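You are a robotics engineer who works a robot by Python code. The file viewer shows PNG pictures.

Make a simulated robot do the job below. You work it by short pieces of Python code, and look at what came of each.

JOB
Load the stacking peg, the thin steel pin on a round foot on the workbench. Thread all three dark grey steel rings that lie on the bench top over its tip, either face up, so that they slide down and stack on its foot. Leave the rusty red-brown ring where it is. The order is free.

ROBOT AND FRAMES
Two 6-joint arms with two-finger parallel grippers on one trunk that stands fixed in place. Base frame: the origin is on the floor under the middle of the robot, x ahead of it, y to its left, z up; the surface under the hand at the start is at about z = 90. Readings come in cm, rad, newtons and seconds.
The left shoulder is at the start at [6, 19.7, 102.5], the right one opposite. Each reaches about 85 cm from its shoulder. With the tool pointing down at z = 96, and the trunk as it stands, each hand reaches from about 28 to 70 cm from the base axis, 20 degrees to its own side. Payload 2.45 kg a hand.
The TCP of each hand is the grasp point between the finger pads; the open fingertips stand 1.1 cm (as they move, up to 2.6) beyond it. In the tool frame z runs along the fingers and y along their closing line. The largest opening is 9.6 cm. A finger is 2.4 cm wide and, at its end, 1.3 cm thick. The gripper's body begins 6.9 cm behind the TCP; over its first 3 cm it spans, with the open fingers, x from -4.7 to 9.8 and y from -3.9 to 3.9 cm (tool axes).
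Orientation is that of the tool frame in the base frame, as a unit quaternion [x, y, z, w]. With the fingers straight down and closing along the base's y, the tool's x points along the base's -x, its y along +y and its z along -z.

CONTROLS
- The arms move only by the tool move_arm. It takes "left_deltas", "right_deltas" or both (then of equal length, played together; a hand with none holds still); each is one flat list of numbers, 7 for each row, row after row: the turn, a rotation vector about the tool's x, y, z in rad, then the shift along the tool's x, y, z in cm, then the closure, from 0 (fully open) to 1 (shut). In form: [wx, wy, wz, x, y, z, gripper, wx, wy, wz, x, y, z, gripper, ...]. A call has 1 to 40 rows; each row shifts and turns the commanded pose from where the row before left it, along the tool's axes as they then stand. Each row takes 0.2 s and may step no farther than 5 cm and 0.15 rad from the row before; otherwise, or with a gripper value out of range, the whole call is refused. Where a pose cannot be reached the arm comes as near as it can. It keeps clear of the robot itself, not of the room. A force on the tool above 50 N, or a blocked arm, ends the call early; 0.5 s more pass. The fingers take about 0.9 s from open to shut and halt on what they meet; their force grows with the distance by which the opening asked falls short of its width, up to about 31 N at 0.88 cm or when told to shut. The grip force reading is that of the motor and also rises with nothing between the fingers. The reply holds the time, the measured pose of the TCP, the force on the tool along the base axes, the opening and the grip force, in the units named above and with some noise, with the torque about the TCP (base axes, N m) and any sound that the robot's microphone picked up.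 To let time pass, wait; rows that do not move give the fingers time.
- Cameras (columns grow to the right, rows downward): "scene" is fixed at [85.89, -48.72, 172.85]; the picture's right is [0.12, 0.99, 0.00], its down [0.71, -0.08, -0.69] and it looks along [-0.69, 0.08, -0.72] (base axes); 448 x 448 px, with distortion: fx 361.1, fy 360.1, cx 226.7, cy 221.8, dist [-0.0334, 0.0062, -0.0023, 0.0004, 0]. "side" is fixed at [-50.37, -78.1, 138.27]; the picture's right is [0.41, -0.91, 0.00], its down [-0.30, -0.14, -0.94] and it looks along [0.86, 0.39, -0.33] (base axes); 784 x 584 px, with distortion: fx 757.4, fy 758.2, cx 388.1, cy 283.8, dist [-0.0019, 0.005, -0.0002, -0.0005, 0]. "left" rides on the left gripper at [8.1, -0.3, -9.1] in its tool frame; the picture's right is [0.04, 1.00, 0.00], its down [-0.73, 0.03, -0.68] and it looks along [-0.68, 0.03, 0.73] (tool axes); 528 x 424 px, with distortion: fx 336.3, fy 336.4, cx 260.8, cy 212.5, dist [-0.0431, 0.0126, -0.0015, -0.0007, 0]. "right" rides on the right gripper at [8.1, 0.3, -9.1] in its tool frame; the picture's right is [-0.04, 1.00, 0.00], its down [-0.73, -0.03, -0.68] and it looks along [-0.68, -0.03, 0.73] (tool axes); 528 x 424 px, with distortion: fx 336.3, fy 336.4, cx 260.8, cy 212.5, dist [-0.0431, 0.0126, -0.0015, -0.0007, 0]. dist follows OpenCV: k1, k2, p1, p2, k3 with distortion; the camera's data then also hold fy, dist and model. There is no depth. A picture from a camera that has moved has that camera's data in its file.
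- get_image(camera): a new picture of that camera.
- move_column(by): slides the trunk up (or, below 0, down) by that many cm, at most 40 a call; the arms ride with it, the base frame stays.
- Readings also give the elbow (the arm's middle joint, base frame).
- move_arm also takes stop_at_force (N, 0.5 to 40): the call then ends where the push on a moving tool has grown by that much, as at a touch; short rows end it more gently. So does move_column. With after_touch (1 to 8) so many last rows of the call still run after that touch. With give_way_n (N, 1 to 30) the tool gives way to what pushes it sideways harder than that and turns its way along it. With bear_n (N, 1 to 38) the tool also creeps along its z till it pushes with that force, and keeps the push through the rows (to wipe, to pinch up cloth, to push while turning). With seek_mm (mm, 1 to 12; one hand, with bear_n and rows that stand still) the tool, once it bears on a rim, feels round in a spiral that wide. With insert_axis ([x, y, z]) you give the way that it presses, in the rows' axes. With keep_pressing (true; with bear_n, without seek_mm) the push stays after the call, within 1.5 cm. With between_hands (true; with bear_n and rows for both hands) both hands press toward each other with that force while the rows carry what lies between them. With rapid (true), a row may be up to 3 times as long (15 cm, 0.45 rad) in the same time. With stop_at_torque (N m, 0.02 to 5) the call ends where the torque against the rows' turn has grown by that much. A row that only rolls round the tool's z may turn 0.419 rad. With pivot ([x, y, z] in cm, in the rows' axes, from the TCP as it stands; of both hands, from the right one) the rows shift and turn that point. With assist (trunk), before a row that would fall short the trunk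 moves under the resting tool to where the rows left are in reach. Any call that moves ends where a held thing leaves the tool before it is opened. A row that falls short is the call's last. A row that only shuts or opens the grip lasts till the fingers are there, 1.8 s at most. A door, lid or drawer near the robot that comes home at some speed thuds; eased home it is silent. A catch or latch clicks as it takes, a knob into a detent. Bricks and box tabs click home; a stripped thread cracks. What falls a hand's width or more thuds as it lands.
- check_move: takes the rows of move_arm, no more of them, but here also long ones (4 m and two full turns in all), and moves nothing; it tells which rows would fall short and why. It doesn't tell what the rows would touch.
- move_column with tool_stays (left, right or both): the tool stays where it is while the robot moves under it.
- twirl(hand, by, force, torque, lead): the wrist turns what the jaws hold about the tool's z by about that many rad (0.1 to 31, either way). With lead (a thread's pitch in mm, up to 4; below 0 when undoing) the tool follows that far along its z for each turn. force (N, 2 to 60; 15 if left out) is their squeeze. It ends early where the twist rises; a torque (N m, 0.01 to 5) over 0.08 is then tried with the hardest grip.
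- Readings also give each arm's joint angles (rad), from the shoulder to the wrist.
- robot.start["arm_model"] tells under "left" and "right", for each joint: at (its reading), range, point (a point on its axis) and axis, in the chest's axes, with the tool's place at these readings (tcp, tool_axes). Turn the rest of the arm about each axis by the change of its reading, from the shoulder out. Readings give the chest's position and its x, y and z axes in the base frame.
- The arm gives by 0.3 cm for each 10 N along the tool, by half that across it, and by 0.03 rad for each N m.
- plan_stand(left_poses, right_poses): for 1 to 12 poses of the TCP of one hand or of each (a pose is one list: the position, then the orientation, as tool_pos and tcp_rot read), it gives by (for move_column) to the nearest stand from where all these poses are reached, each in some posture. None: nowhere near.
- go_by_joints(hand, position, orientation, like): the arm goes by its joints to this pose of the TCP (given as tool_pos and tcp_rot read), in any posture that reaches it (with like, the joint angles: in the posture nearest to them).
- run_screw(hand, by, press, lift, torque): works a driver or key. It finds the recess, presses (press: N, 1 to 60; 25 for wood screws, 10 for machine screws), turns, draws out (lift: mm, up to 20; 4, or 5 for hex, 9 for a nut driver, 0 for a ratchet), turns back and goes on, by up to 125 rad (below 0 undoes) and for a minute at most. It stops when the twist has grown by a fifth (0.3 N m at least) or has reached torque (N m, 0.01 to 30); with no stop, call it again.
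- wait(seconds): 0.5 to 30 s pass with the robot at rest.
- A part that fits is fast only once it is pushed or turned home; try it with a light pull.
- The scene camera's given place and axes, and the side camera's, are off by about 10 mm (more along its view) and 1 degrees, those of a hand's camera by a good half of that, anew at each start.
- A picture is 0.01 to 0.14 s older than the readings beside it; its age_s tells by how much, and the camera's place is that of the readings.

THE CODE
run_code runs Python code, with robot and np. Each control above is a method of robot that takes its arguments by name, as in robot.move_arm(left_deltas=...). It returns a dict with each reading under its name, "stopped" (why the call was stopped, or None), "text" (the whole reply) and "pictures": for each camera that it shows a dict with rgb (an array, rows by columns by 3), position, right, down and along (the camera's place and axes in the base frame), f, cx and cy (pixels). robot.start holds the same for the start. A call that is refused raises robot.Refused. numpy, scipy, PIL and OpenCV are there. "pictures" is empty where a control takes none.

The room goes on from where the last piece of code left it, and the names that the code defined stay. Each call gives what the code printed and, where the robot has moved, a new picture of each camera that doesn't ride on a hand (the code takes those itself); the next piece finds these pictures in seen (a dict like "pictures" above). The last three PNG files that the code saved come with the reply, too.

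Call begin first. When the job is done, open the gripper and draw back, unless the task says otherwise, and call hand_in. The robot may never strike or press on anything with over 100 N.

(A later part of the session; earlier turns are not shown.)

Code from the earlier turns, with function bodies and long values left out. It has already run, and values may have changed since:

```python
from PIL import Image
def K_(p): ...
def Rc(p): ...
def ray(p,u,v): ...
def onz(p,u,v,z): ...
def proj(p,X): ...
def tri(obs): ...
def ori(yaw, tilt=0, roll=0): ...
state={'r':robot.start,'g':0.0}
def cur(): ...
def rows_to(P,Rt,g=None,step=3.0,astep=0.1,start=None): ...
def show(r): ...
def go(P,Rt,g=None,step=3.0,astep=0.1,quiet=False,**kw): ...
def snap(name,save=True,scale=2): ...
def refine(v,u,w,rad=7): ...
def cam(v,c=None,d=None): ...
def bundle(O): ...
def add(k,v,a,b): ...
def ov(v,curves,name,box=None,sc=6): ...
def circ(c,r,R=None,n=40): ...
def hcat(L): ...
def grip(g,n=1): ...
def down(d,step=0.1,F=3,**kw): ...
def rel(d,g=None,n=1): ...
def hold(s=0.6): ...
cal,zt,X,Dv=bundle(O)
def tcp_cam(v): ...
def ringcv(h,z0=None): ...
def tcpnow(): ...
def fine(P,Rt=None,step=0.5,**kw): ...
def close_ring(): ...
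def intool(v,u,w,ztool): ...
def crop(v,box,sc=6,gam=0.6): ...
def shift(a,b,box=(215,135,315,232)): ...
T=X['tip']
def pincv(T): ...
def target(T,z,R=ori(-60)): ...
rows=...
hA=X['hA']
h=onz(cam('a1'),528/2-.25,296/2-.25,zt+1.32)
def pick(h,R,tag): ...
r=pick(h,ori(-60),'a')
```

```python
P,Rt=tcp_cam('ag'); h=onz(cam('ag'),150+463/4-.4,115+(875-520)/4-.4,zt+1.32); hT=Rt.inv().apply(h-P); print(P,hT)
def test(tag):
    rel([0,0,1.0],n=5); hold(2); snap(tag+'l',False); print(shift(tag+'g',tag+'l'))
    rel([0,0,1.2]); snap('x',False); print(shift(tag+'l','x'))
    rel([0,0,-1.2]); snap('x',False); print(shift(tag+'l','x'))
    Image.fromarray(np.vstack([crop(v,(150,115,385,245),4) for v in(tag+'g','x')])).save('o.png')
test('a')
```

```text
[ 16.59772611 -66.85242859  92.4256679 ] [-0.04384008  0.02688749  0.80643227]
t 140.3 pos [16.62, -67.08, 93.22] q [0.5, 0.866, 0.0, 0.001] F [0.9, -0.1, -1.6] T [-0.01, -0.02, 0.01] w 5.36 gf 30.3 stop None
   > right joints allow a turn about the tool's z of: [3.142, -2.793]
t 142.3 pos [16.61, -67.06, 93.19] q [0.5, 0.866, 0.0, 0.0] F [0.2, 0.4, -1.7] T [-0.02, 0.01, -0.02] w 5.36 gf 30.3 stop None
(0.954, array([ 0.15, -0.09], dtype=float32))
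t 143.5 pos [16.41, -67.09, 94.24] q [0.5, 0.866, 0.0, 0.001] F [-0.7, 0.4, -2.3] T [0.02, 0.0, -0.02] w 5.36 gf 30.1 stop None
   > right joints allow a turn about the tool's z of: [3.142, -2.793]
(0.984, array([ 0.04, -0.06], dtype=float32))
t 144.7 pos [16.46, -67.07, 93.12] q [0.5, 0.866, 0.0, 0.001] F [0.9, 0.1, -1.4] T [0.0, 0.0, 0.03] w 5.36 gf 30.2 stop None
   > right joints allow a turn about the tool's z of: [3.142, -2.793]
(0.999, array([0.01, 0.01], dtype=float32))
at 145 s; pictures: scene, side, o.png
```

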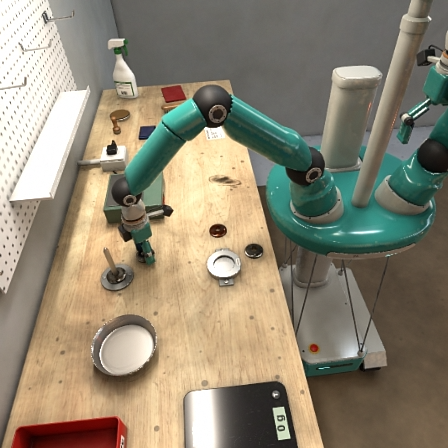

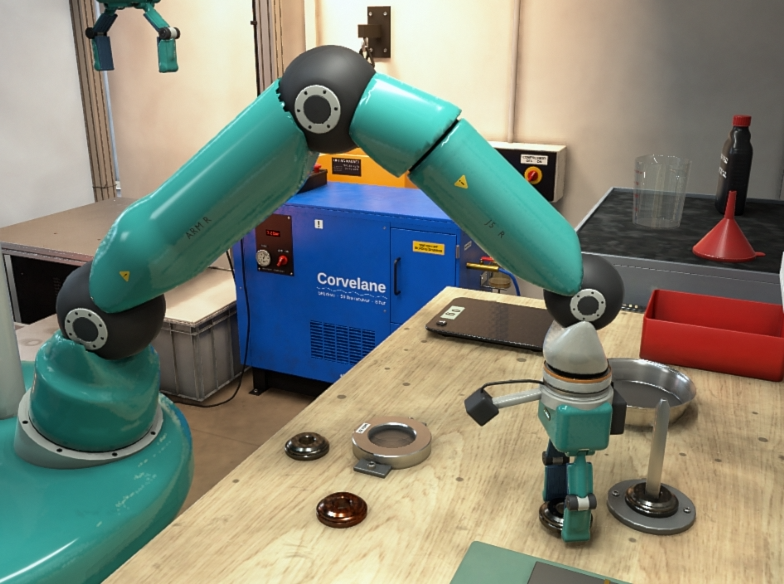

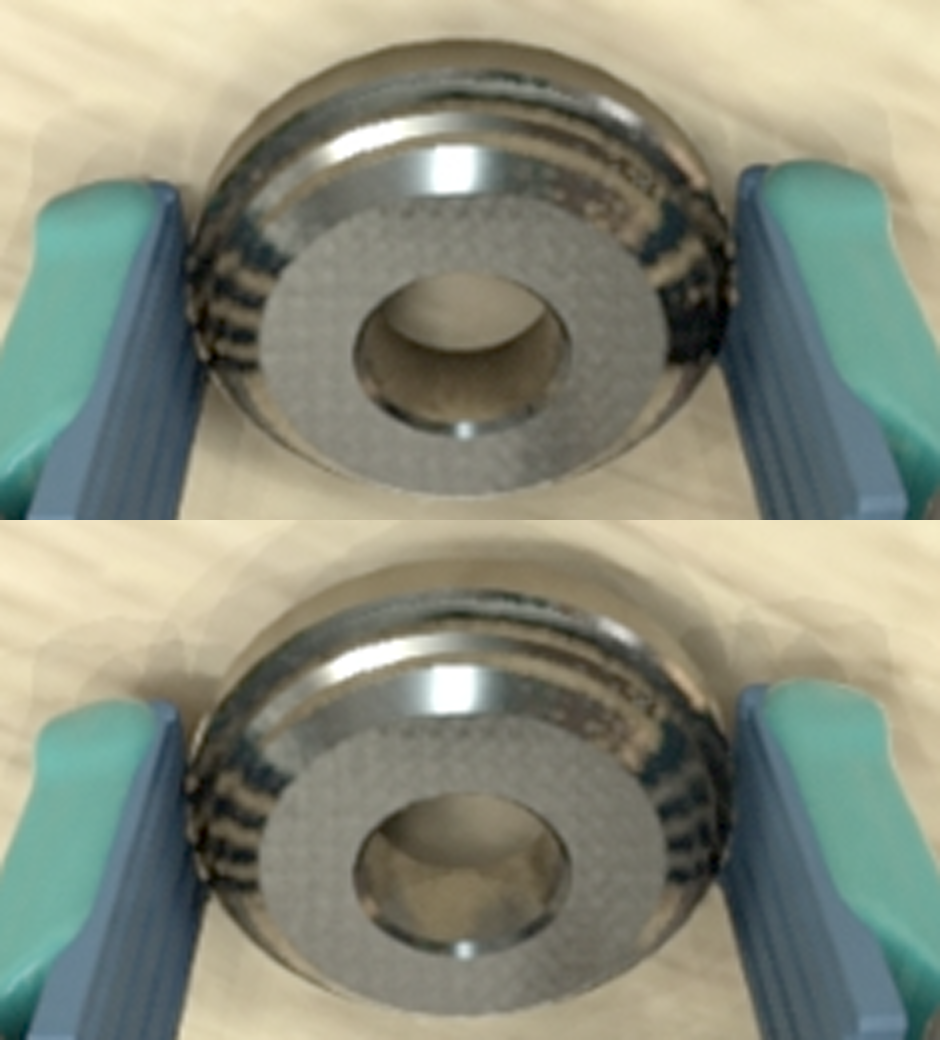

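```python
hT=intool('ag',150+463/4-.4,115+355/4-.4,0.76); print(hT)
T3=T+np.array([0.0,0.02,0])
fine([16.7,-66.9,106.5],ori(-60),step=0.6)
fine(target(T3,106.4),ori(-60),step=0.6)
snap('p7'); print(tcp_cam('p7')[0],target(T3,106.4))
ov('p7',pincv(T3),'o.png',box=(170,0,350,250),sc=4);
```

```text
[-0.00262442  0.02716245  0.76      ]
t 150.2 pos [16.87, -66.81, 106.49] q [0.5, 0.866, 0.0, 0.001] F [-0.9, -0.3, -0.9] T [0.0, 0.01, -0.03] w 5.36 gf 30.5 stop None
   > right joints allow a turn about the tool's z of: [3.142, -2.793]
   camTCP [ 16.93 -66.93 106.33]
t 153.8 pos [22.97, -74.53, 106.28] q [0.5, 0.866, -0.001, 0.001] F [-0.9, -0.9, -2.8] T [0.04, -0.02, 0.04] w 5.36 gf 30.8 stop None
   > right joints allow a turn about the tool's z of: [3.142, -2.793]
   camTCP [ 23.   -74.53 106.33]
[ 22.98043489 -74.53136653 106.1428478 ] [np.float64(22.99813050018524), np.float64(-74.70927136896053), 106.4]
at 154 s; pictures: scene, side, p7.png, o.png
```

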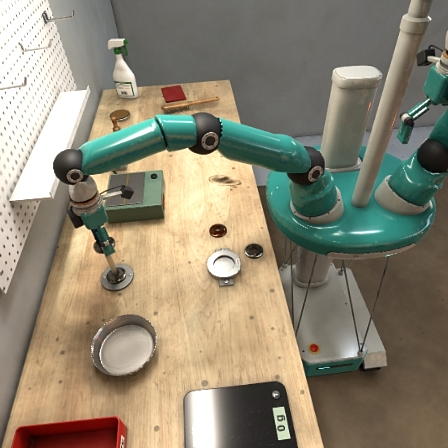

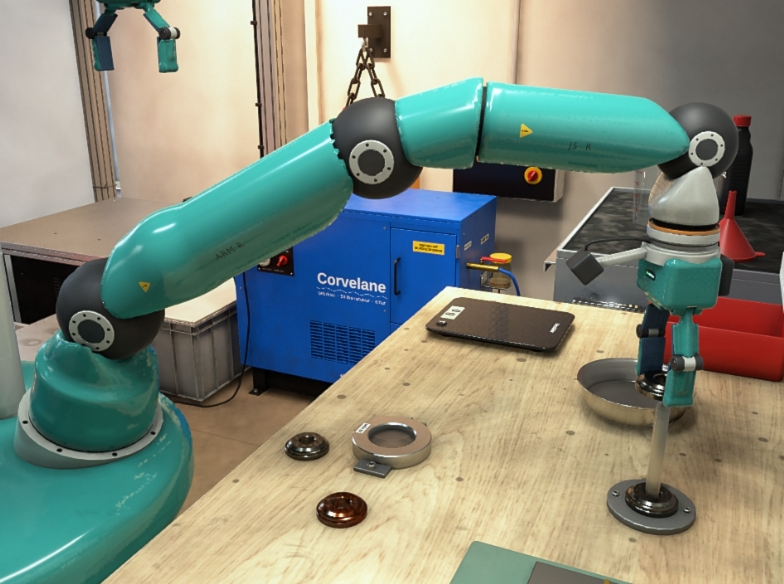

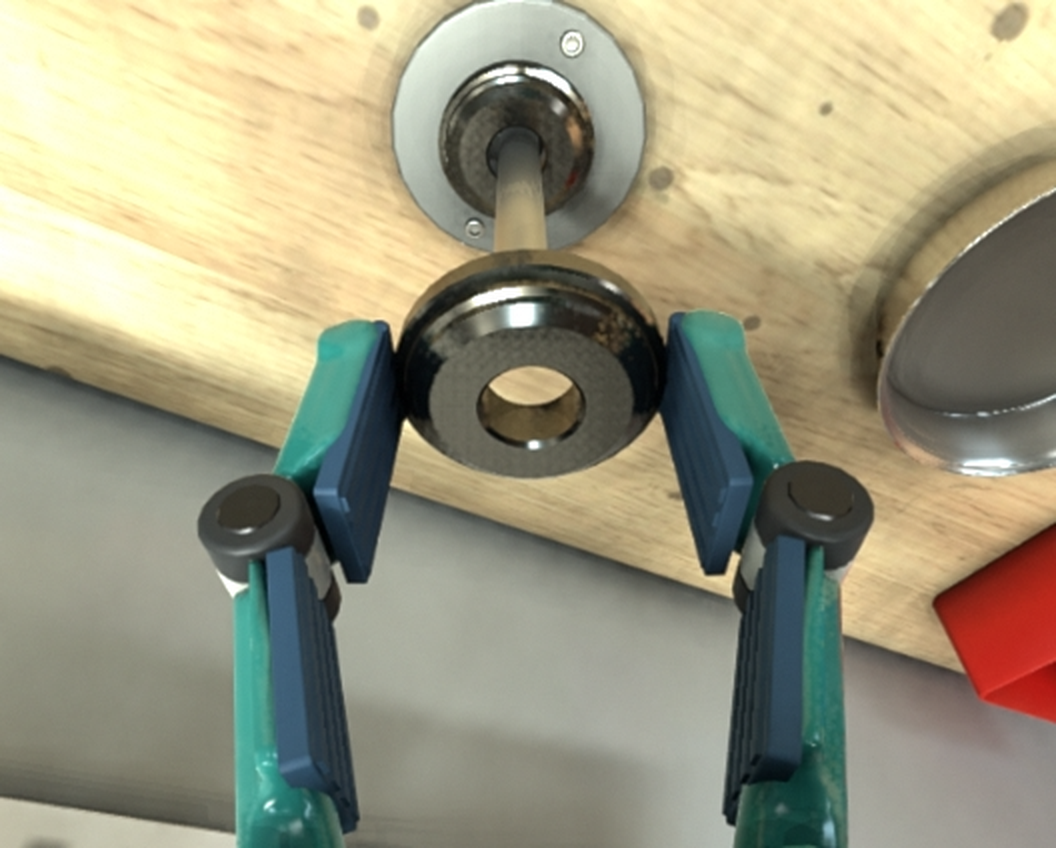

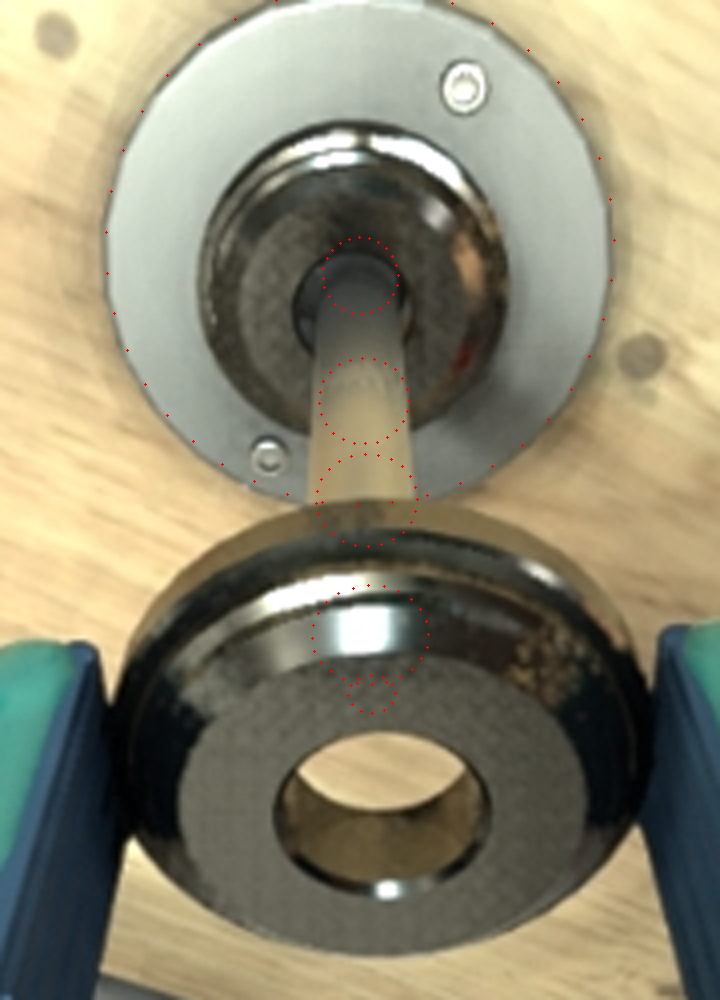

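```python
rel([-0.1,-0.17,-0.4],n=2)
down(1.32,0.12,3)
snap('p8'); print(tcp_cam('p8')[0])
def tipoff(v,a,b):
    P,Rt=tcp_cam(v); q=intool(v,a,b,P[2]-T[2]); return (q-hT)[:2].round(2)
print('ref p3',tipoff('p3',170+385/4-.4,762/4-.4))
Image.fromarray(hcat([crop(v,(190,100,340,250),4,0.8) for v in('p3','p8')])).save('o.png')
```

```text
t 155.0 pos [22.93, -74.69, 105.8] q [0.499, 0.866, 0.004, -0.002] F [0.5, 0.1, -1.2] T [-0.02, 0.02, -0.04] w 5.36 gf 30.2 stop None
   > right joints allow a turn about the tool's z of: [3.142, -2.793]
t 157.7 pos [22.84, -74.59, 104.59] q [0.5, 0.866, 0.003, -0.001] F [-0.1, -0.3, -1.9] T [-0.02, -0.01, 0.0] w 5.36 gf 30.0 stop None
   > right joints allow a turn about the tool's z of: [3.142, -2.793]
[ 22.87625964 -74.61338944 104.54709216]
ref p3 [0.09 0.03]
at 158 s; pictures: scene, side, p8.png, o.png
```

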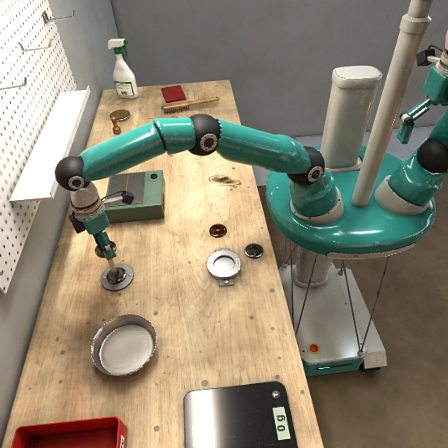

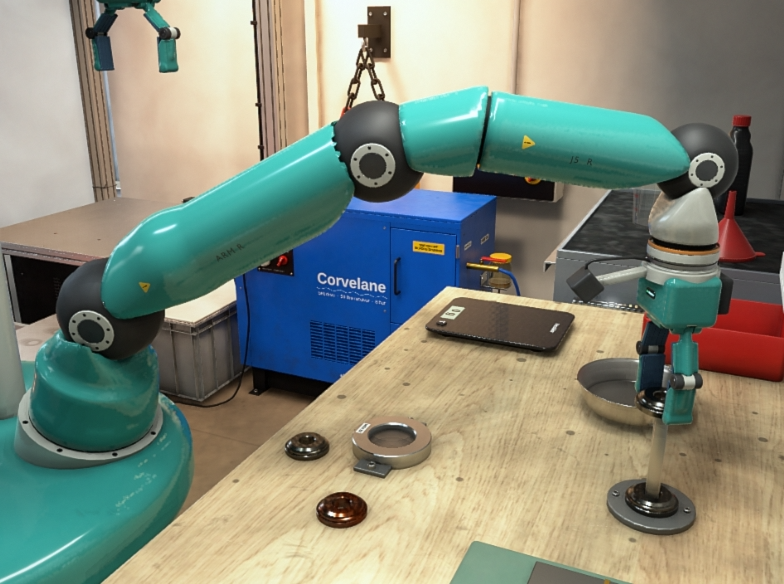

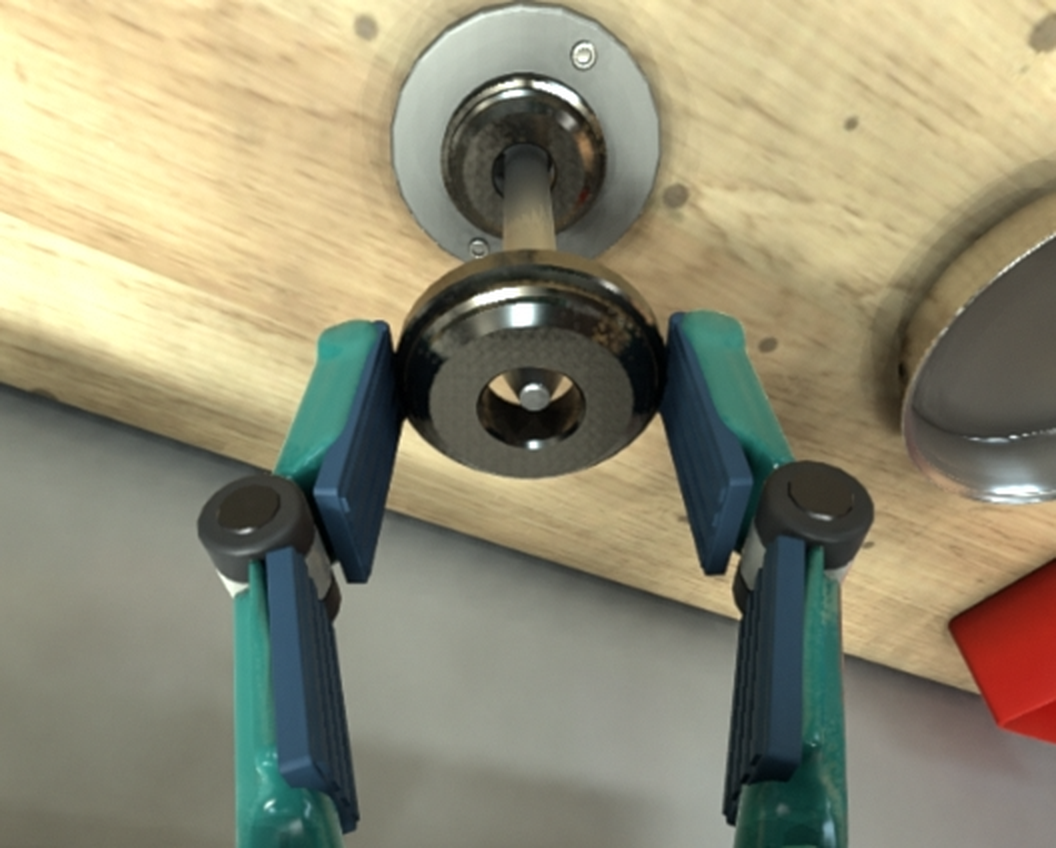

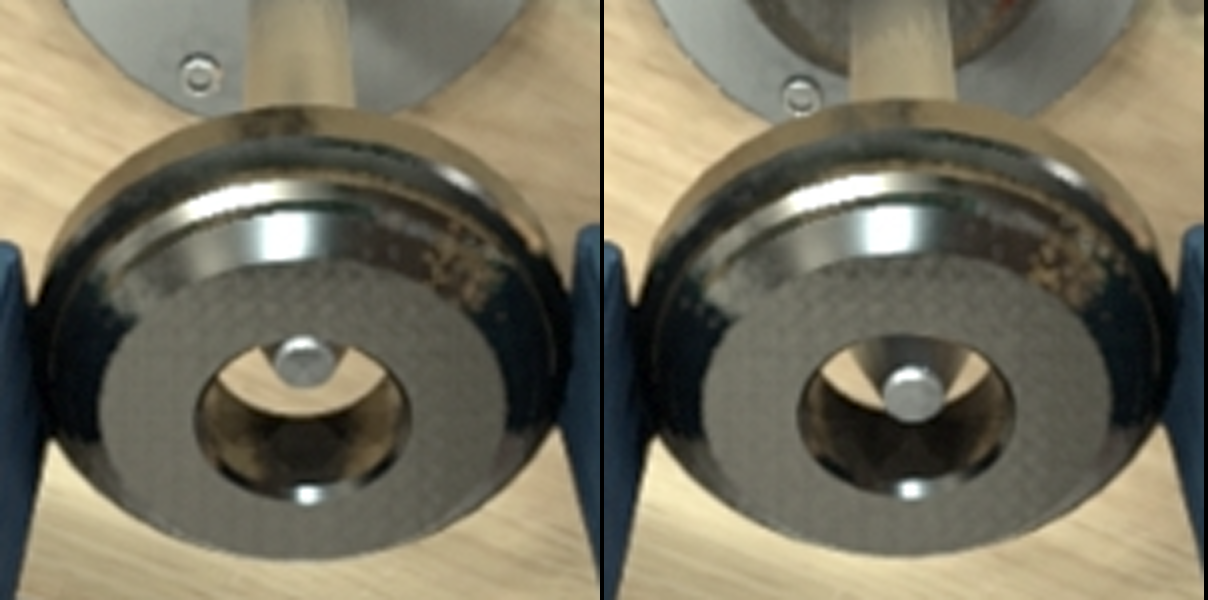

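```python
o=tipoff('p8',190+(913-604)/4-.4,100+394/4-.4); print(o)
d=ori(-60).apply([o[0]*0.6,o[1]*0.8,0]); print(d)
rel([d[0],d[1],-0.2])
down(1.8,0.12,3)
snap('p9'); print(tcp_cam('p9')[0])
```

```text
[-0.22  0.06]
[ 0.10756922 -0.09031535  0.        ]
t 159.0 pos [23.0, -74.73, 104.32] q [0.5, 0.866, 0.003, -0.001] F [-0.9, -0.6, -1.8] T [0.0, 0.02, 0.0] w 5.36 gf 30.8 stop None
   > right joints allow a turn about the tool's z of: [3.142, -2.793]
t 162.2 pos [23.02, -74.9, 102.64] q [0.5, 0.866, 0.003, -0.001] F [1.0, 0.0, -1.6] T [0.0, -0.01, -0.01] w 5.36 gf 30.4 stop None
   > right joints allow a turn about the tool's z of: [3.142, -2.793]
[ 23.04770834 -74.75122083 102.55965223]
at 163 s; pictures: scene, side, p9.png
```

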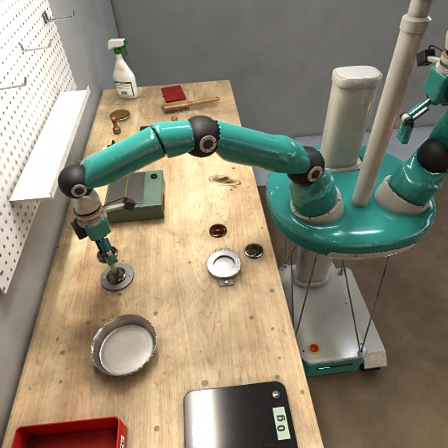

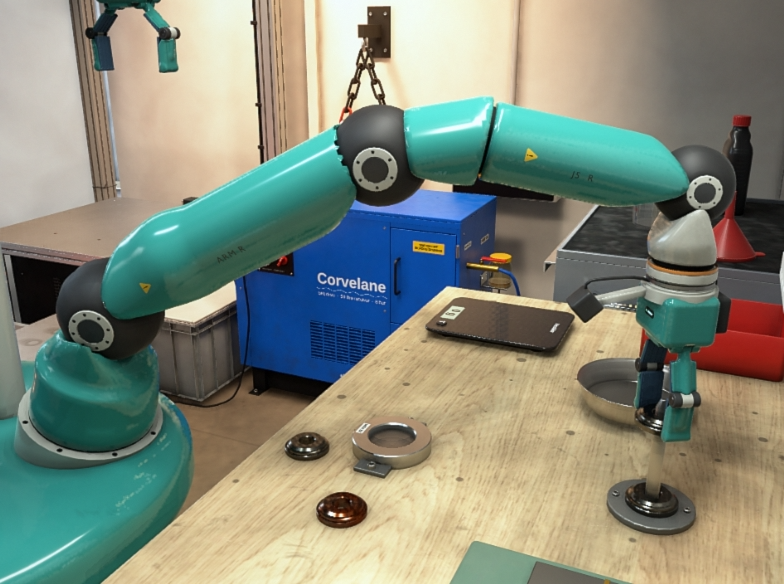

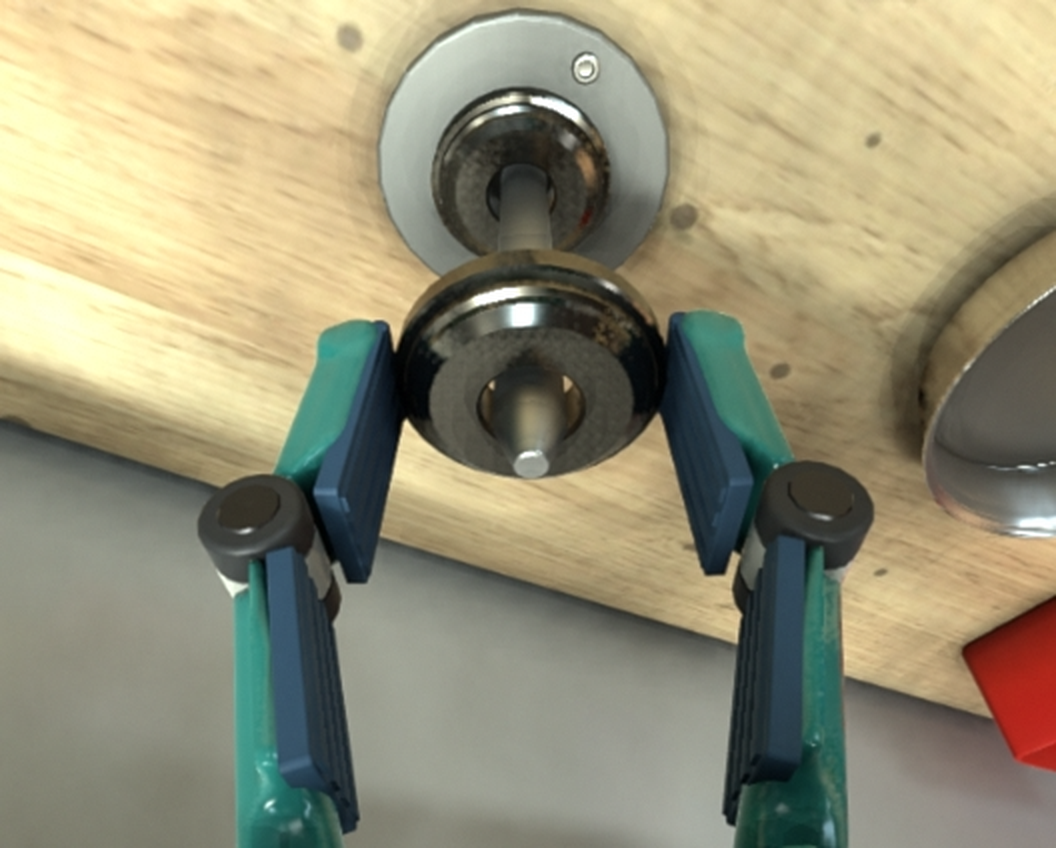

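```python
def lower_release(tag):
    for i in range(4):
        z=tcpnow()[0][2]
        if z<97.6: break
        r=fine([22.95,-74.66,max(97.3,z-2.7)],step=0.15,stop_at_force=3.5)
    snap(tag+'a',False)
    assert tcpnow()[0][2]<98.5 and state['r']['right_grip_width']>5
    rows=[]
    for g in (0.48,0.42,0.36,0.3,0.25,0.25): rows+=[0,0,0,0,0,0,g]
    state['g']=0.25; r=robot.move_arm(right_deltas=rows); state['r']=r; show(r)
    hold(1.0); snap(tag+'b')
lower_release('q')
```

```text
t 166.8 pos [22.98, -74.6, 99.99] q [0.5, 0.866, 0.004, 0.001] F [0.8, -1.6, -1.2] T [-0.03, -0.05, -0.01] w 5.36 gf 30.0 stop None
   > right joints allow a turn about the tool's z of: [3.142, -2.793]
   camTCP [ 22.97 -74.52 100.04]
t 170.9 pos [22.81, -74.74, 97.25] q [0.5, 0.866, 0.003, -0.002] F [-0.4, 0.6, -2.3] T [-0.03, -0.02, -0.04] w 5.36 gf 30.5 stop None
   > right joints allow a turn about the tool's z of: [3.142, -2.793]
   camTCP [ 22.85 -74.71  97.18]
t 173.2 pos [22.82, -74.76, 97.26] q [0.5, 0.866, 0.003, -0.002] F [-0.2, 0.6, 0.6] T [0.02, 0.03, -0.03] w 7.25 gf 0.0 stop None
   > right joints allow a turn about the tool's z of: [3.142, -2.793]
t 174.2 pos [22.81, -74.76, 97.27] q [0.5, 0.866, 0.003, -0.002] F [0.0, -1.1, -0.3] T [0.0, -0.01, 0.03] w 7.25 gf 0.1 stop None
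at 175 s; pictures: scene, side, qb.png
```

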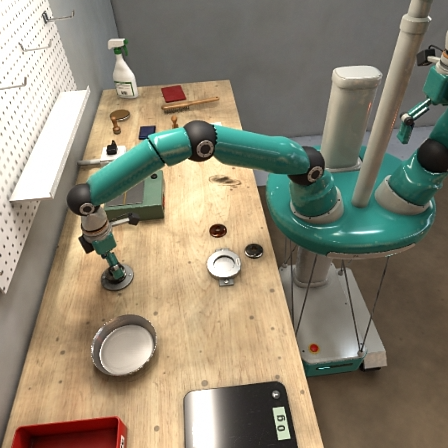

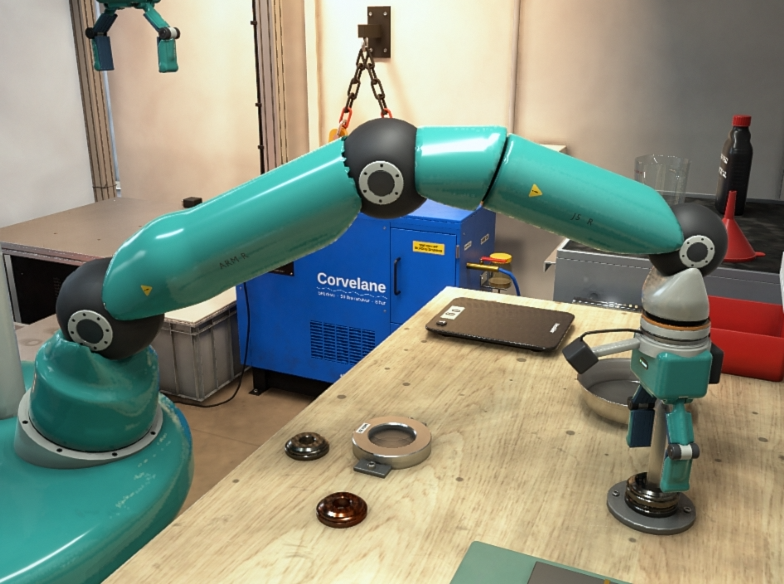

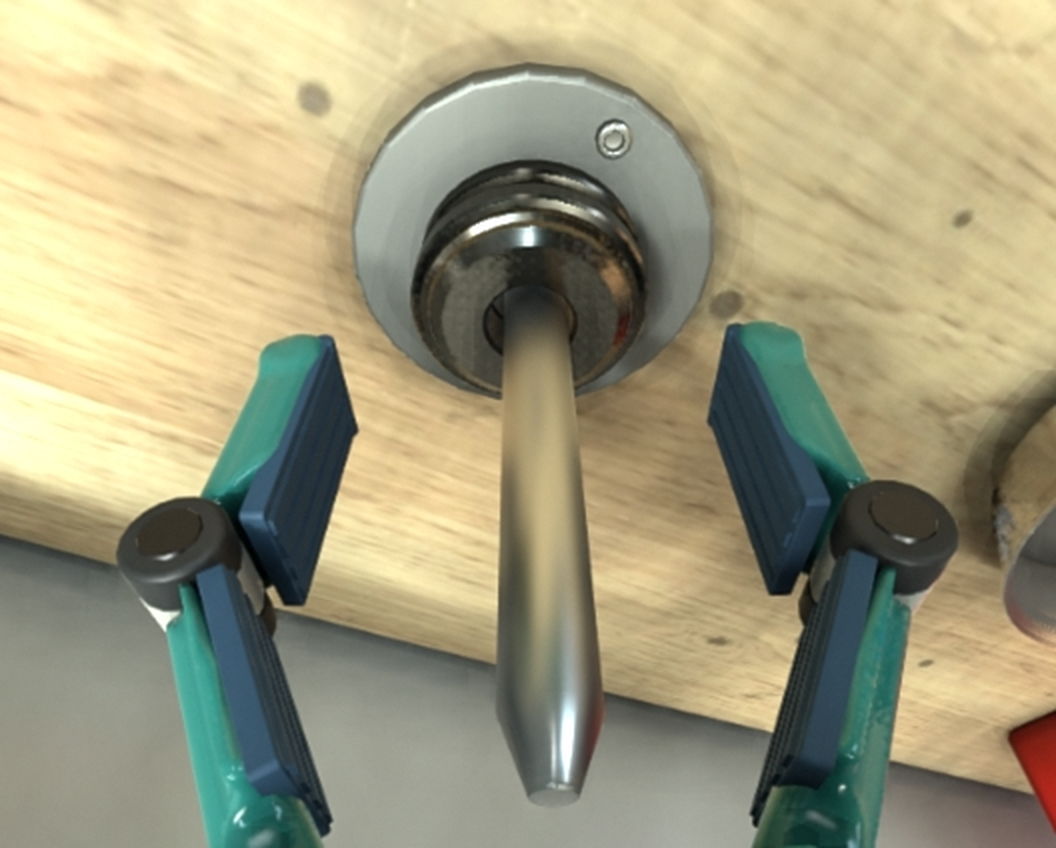

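```python
rel([0,0,8.7],n=6)
go([22,-62,106],ori(-60),step=2)
go([28,-48,104],ori(-80),step=2)
XB=onz(cam('v7',cal,Dv['v7']),637/2-.25,61/2-.25,zt+1.32); print(XB)
for yaw in (-60,-80,-100):
    a=rows_to([XB[0],XB[1],100],ori(yaw)); b=rows_to([XB[0],XB[1],92.2],ori(yaw),start=(np.array([XB[0],XB[1],100]),ori(yaw)))
    print(yaw,len(a)//7,len(b)//7,robot.check_move(right_deltas=a+b)['text'])
    print(robot.plan_stand(right_poses=[[float(XB[0]),float(XB[1]),z,*map(float,ori(yaw).as_quat())] for z in (92.2,98)])['text'])
```

```text
t 176.4 pos [22.79, -74.71, 105.97] q [0.5, 0.866, 0.003, -0.002] F [0.3, 0.0, 0.3] T [-0.02, 0.01, -0.04] w 7.25 gf 0.1 stop None
   > right joints allow a turn about the tool's z of: [3.142, -2.793]
t 178.2 pos [21.99, -61.94, 105.88] q [0.5, 0.866, -0.001, 0.001] F [-0.8, 0.6, 0.6] T [0.02, 0.02, 0.02] w 7.25 gf 0.1 stop None
   > right joints allow a turn about the tool's z of: [2.967, -2.967]
t 180.2 pos [27.89, -48.12, 104.06] q [0.643, 0.766, -0.002, -0.001] F [-0.4, -0.3, 1.2] T [0.02, 0.03, 0.0] w 7.25 gf 0.1 stop None
   > right joints allow a turn about the tool's z of: [2.094, -3.665]
[ 18.61455137 -35.58880858  91.61933542]
-60 6 3 right hand would fall short: row 6, 7, 8, 9 (row 6: joint 3 at its end (1 is at the shoulder); short by 1.6 cm and 0.035 rad; the last pose is in reach with the trunk moved by -10.0 cm; with assist the robot looks for a place from which the rows are in reach)
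by: -20.0
-80 6 3 right hand would fall short: row 6, 7, 8, 9 (row 6: joint 3 at its end (1 is at the shoulder); short by 1.6 cm and 0.0 rad; the last pose is in reach with the trunk moved by -15.0 cm; with assist the robot looks for a place from which the rows are in reach)
by: -20.0
-100 6 3 right hand would fall short: row 6, 7, 8, 9 (row 6: joint 3 at its end (1 is at the shoulder); short by 1.6 cm and 0.035 rad; the last pose is in reach with the trunk moved by -10.0 cm; with assist the robot looks for a place from which the rows are in reach)
by: -20.0
at 180 s; pictures: scene, side
```

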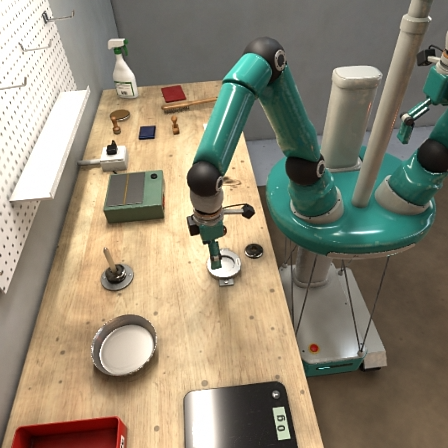

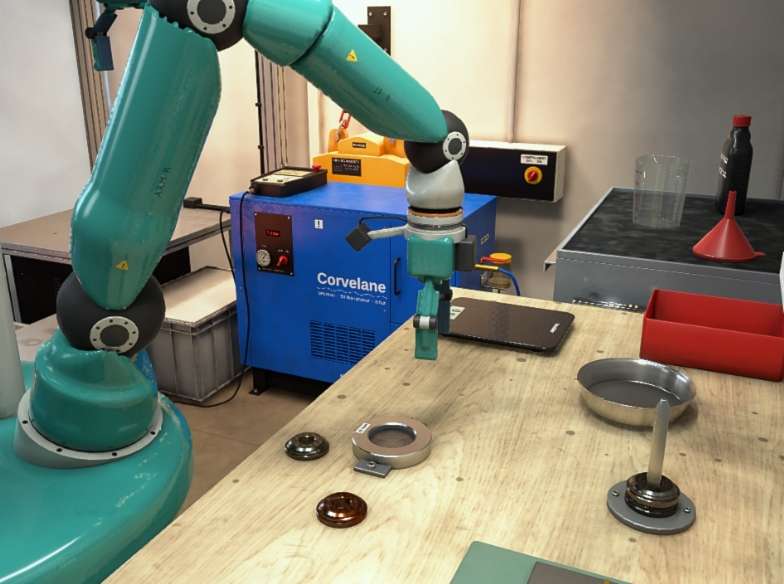

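```python
r=robot.move_column(by=-16,tool_stays='right'); state['r']=r; show(r); print(r['chest position'],r['left_tool_pos'],r['right_elbow'])
hold(0.8)
for yaw in (-60,-80,-95):
    a=rows_to([XB[0],XB[1],100],ori(yaw)); b=rows_to([XB[0],XB[1],92.2],ori(yaw),start=(np.array([XB[0],XB[1],100]),ori(yaw)))
    print(yaw,len(a)//7,len(b)//7,robot.check_move(right_deltas=a+b)['text'])
```

```text
t 183.2 pos [27.88, -47.9, 104.12] q [0.641, 0.767, 0.0, 0.0] F [-0.7, 0.0, 0.3] T [-0.02, 0.03, -0.02] w 7.25 gf 0.0 stop None
[0.09, -0.05, 94.16] [30.14, -4.67, 118.0] [4.82, -30.94, 126.18]
t 184.0 pos [27.87, -47.9, 104.09] q [0.642, 0.767, 0.0, 0.0] F [-0.4, -0.1, -0.7] T [0.01, -0.02, -0.01] w 7.25 gf 0.1 stop None
-60 6 3 every row is in reach
-80 6 3 every row is in reach
-95 6 3 every row is in reach
at 184 s; pictures: scene, side
```

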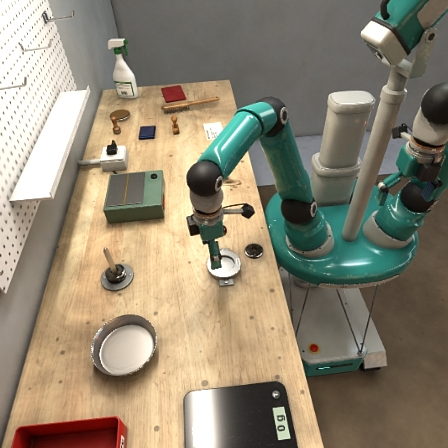

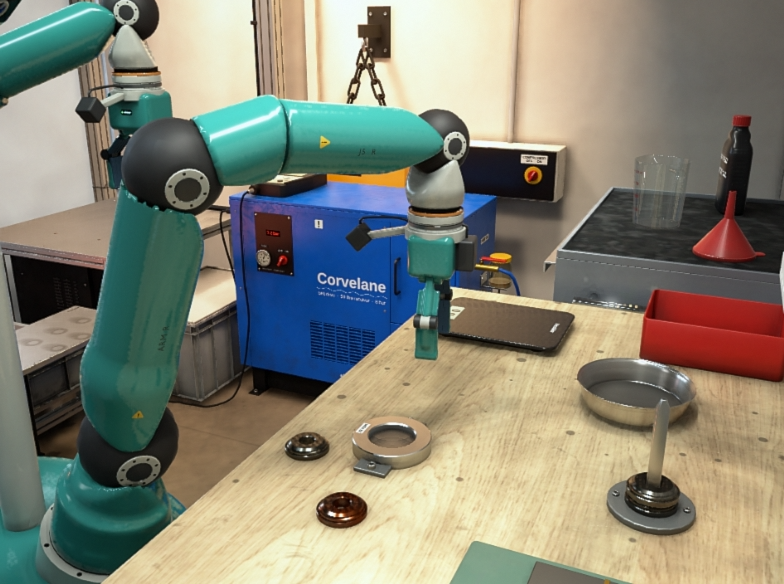

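```python
RB=ori(-90)
go([XB[0],XB[1],102],RB,step=1.5,astep=0.06)
fine([XB[0],XB[1],96],RB,step=0.8,stop_at_force=5)
snap('b1'); print(tcp_cam('b1')[0],state['r']['chest position'],state['r']['right_joint angles'])
ov('b1',ringcv(XB),'o.png');
```

```text
t 186.7 pos [18.65, -35.76, 102.03] q [0.707, 0.707, 0.001, 0.0] F [-0.6, 0.0, 0.1] T [0.02, 0.05, -0.04] w 7.25 gf 0.0 stop None
   > right joints allow a turn about the tool's z of: [1.745, -4.189]
t 189.6 pos [18.52, -35.76, 95.85] q [0.708, 0.706, -0.002, 0.001] F [-0.7, -0.5, -0.4] T [-0.02, 0.0, -0.02] w 7.25 gf 0.1 stop None
   > right joints allow a turn about the tool's z of: [1.745, -4.189]
   camTCP [ 18.76 -35.89  95.82]
[ 18.76168109 -35.87991505  95.8275527 ] [0.08, -0.05, 94.16] [0.49, -0.545, 0.0, 2.327, -0.335, 1.206, 1.178]
at 190 s; pictures: scene, side, b1.png, o.png
```

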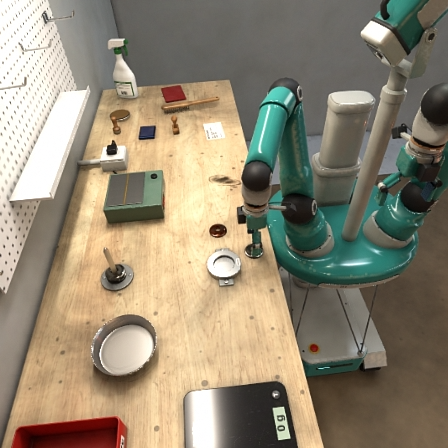

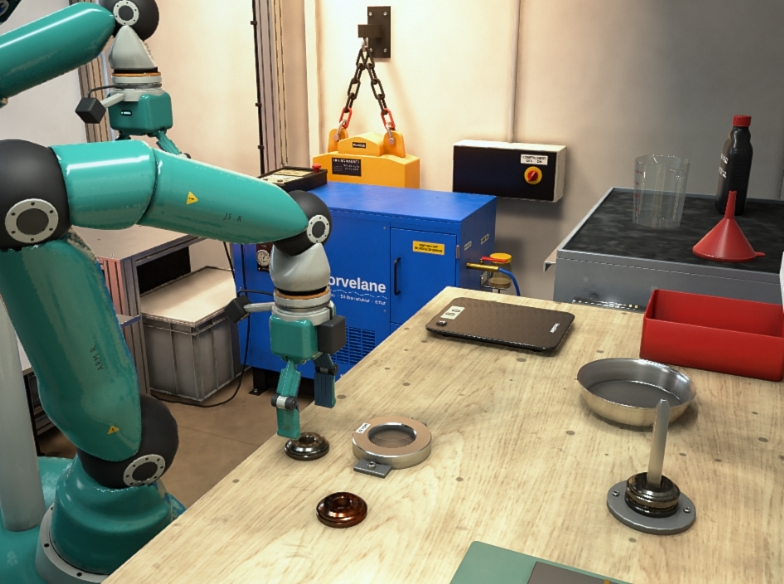

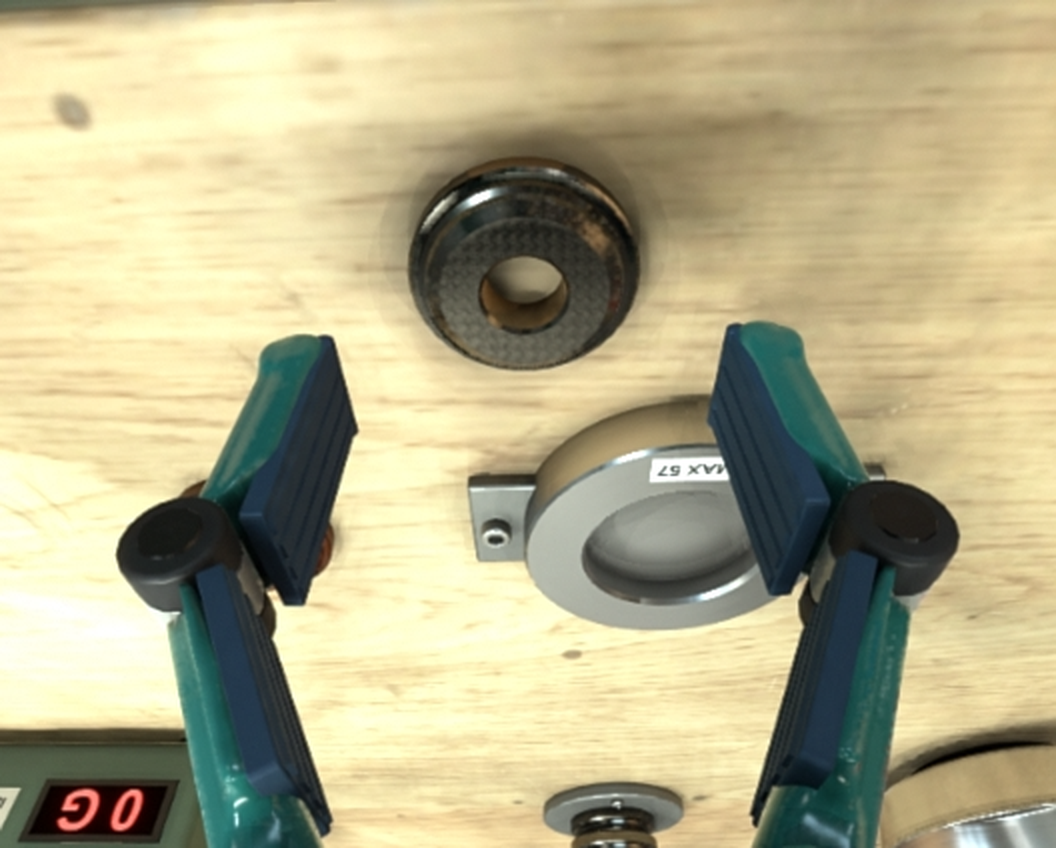

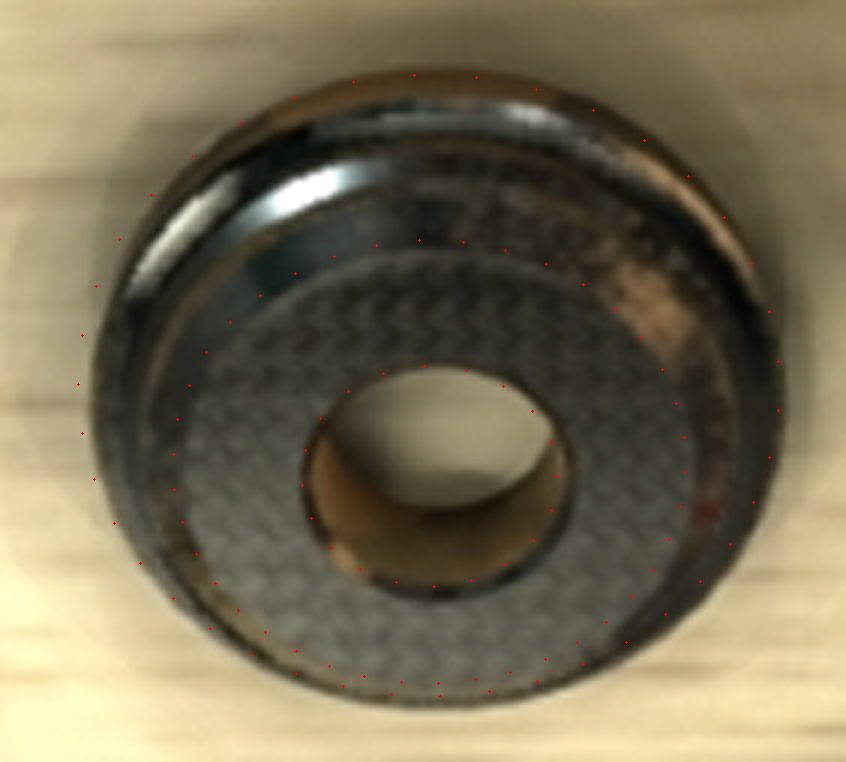

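```python
h=onz(cam('b1'),524/2-.25,295/2-.25,zt+1.32); print(h)
r=pick(h,RB,'b')
Image.fromarray(np.vstack([crop(v,(150,115,385,245),4) for v in('c7','bg')])).save('o.png')
```

```text
[ 18.68668224 -35.61021877  91.61933542]
t 191.7 pos [18.67, -35.27, 93.02] q [0.708, 0.706, -0.002, 0.001] F [-0.4, 1.1, -0.3] T [-0.01, -0.03, 0.0] w 7.25 gf 0.0 stop None
   > right joints allow a turn about the tool's z of: [1.745, -4.189]
   camTCP [ 18.55 -35.25  93.05]
t 193.4 pos [18.63, -35.81, 92.22] q [0.708, 0.706, -0.002, 0.001] F [-0.9, -0.5, 0.2] T [0.01, -0.01, 0.01] w 7.25 gf 0.1 stop None
   > right joints allow a turn about the tool's z of: [1.745, -4.014]
   camTCP [ 18.59 -35.7   92.23]
t 195.4 pos [18.74, -35.87, 92.41] q [0.708, 0.706, -0.001, 0.001] F [-1.2, -0.2, 4.1] T [0.01, 0.04, -0.04] w 5.31 gf 29.6 stop None
   > right joints allow a turn about the tool's z of: [1.745, -4.014]
t 196.2 pos [18.74, -35.87, 92.41] q [0.708, 0.706, -0.001, 0.001] F [-0.7, 0.2, 4.4] T [0.02, 0.04, 0.01] w 5.31 gf 29.7 stop None
at 197 s; pictures: scene, side, o.png
```

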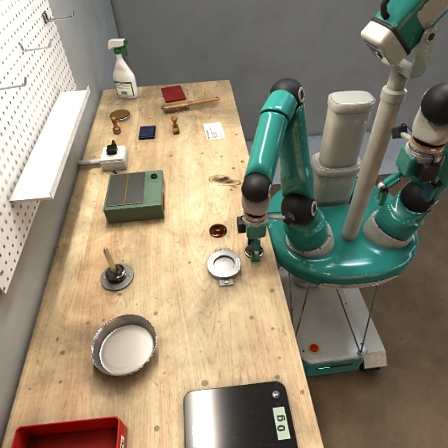

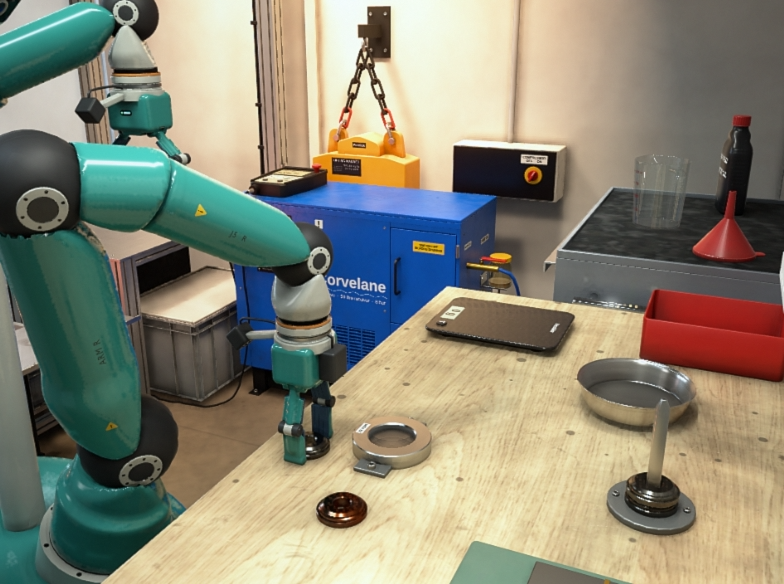

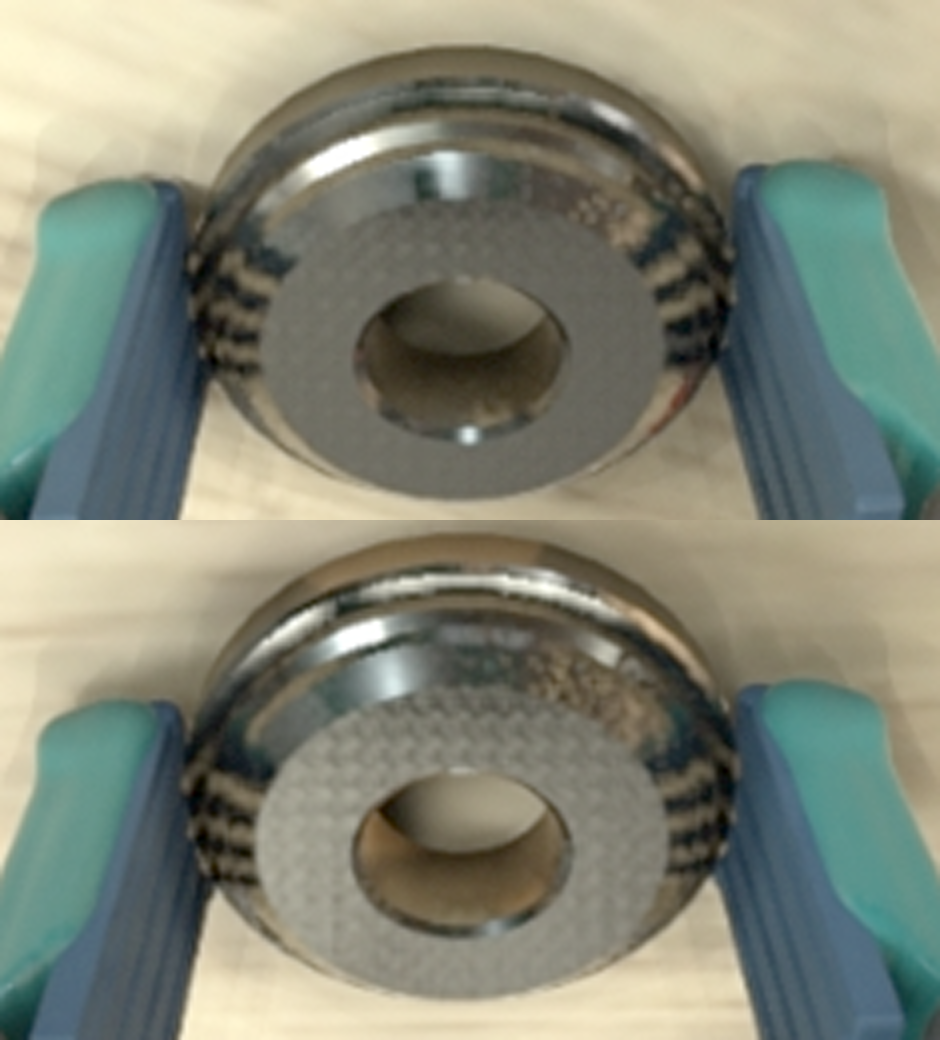

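```python
test('b')
assert state['r']['right_grip_width']>5
fine([19,-35.4,93.6],RB,step=0.3)
fine([36.5,-35.6,93.6],RB,step=0.6,stop_at_force=4)
snap('b2')
```

```text
t 198.1 pos [18.67, -35.66, 93.19] q [0.707, 0.707, -0.001, 0.002] F [-0.6, 0.8, -1.7] T [-0.01, 0.02, -0.03] w 5.31 gf 30.1 stop None
   > right joints allow a turn about the tool's z of: [1.745, -4.189]
t 200.1 pos [18.67, -35.66, 93.15] q [0.707, 0.707, -0.001, 0.001] F [0.5, 0.4, -1.5] T [0.03, 0.01, 0.0] w 5.31 gf 29.7 stop None
(0.935, array([ 0.21, -0.21], dtype=float32))
t 201.2 pos [18.65, -35.74, 94.47] q [0.707, 0.707, -0.001, 0.001] F [0.7, 0.8, -2.1] T [0.02, 0.01, -0.01] w 5.31 gf 30.0 stop None
   > right joints allow a turn about the tool's z of: [1.745, -4.189]
(0.762, array([-0.12,  0.3 ], dtype=float32))
t 202.5 pos [18.69, -35.68, 93.28] q [0.707, 0.707, -0.001, 0.001] F [0.5, 0.1, -1.0] T [0.0, -0.01, 0.01] w 5.31 gf 30.3 stop None
   > right joints allow a turn about the tool's z of: [1.745, -4.189]
(0.999, array([-0.02, -0.01], dtype=float32))
t 203.8 pos [18.9, -35.41, 93.59] q [0.707, 0.707, -0.001, 0.001] F [0.3, -0.1, -1.8] T [-0.01, -0.03, -0.01] w 5.31 gf 29.8 stop None
   > right joints allow a turn about the tool's z of: [1.745, -4.189]
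   camTCP [ 19.06 -35.5   93.64]
t 211.1 pos [36.27, -35.42, 93.5] q [0.707, 0.707, 0.001, -0.002] F [0.1, 0.5, -1.5] T [0.03, -0.01, 0.03] w 5.31 gf 30.3 stop None
   > right joints allow a turn about the tool's z of: [1.396, -4.363]
   camTCP [ 36.45 -35.33  93.56]
at 212 s; pictures: scene, side, o.png, b2.png
```

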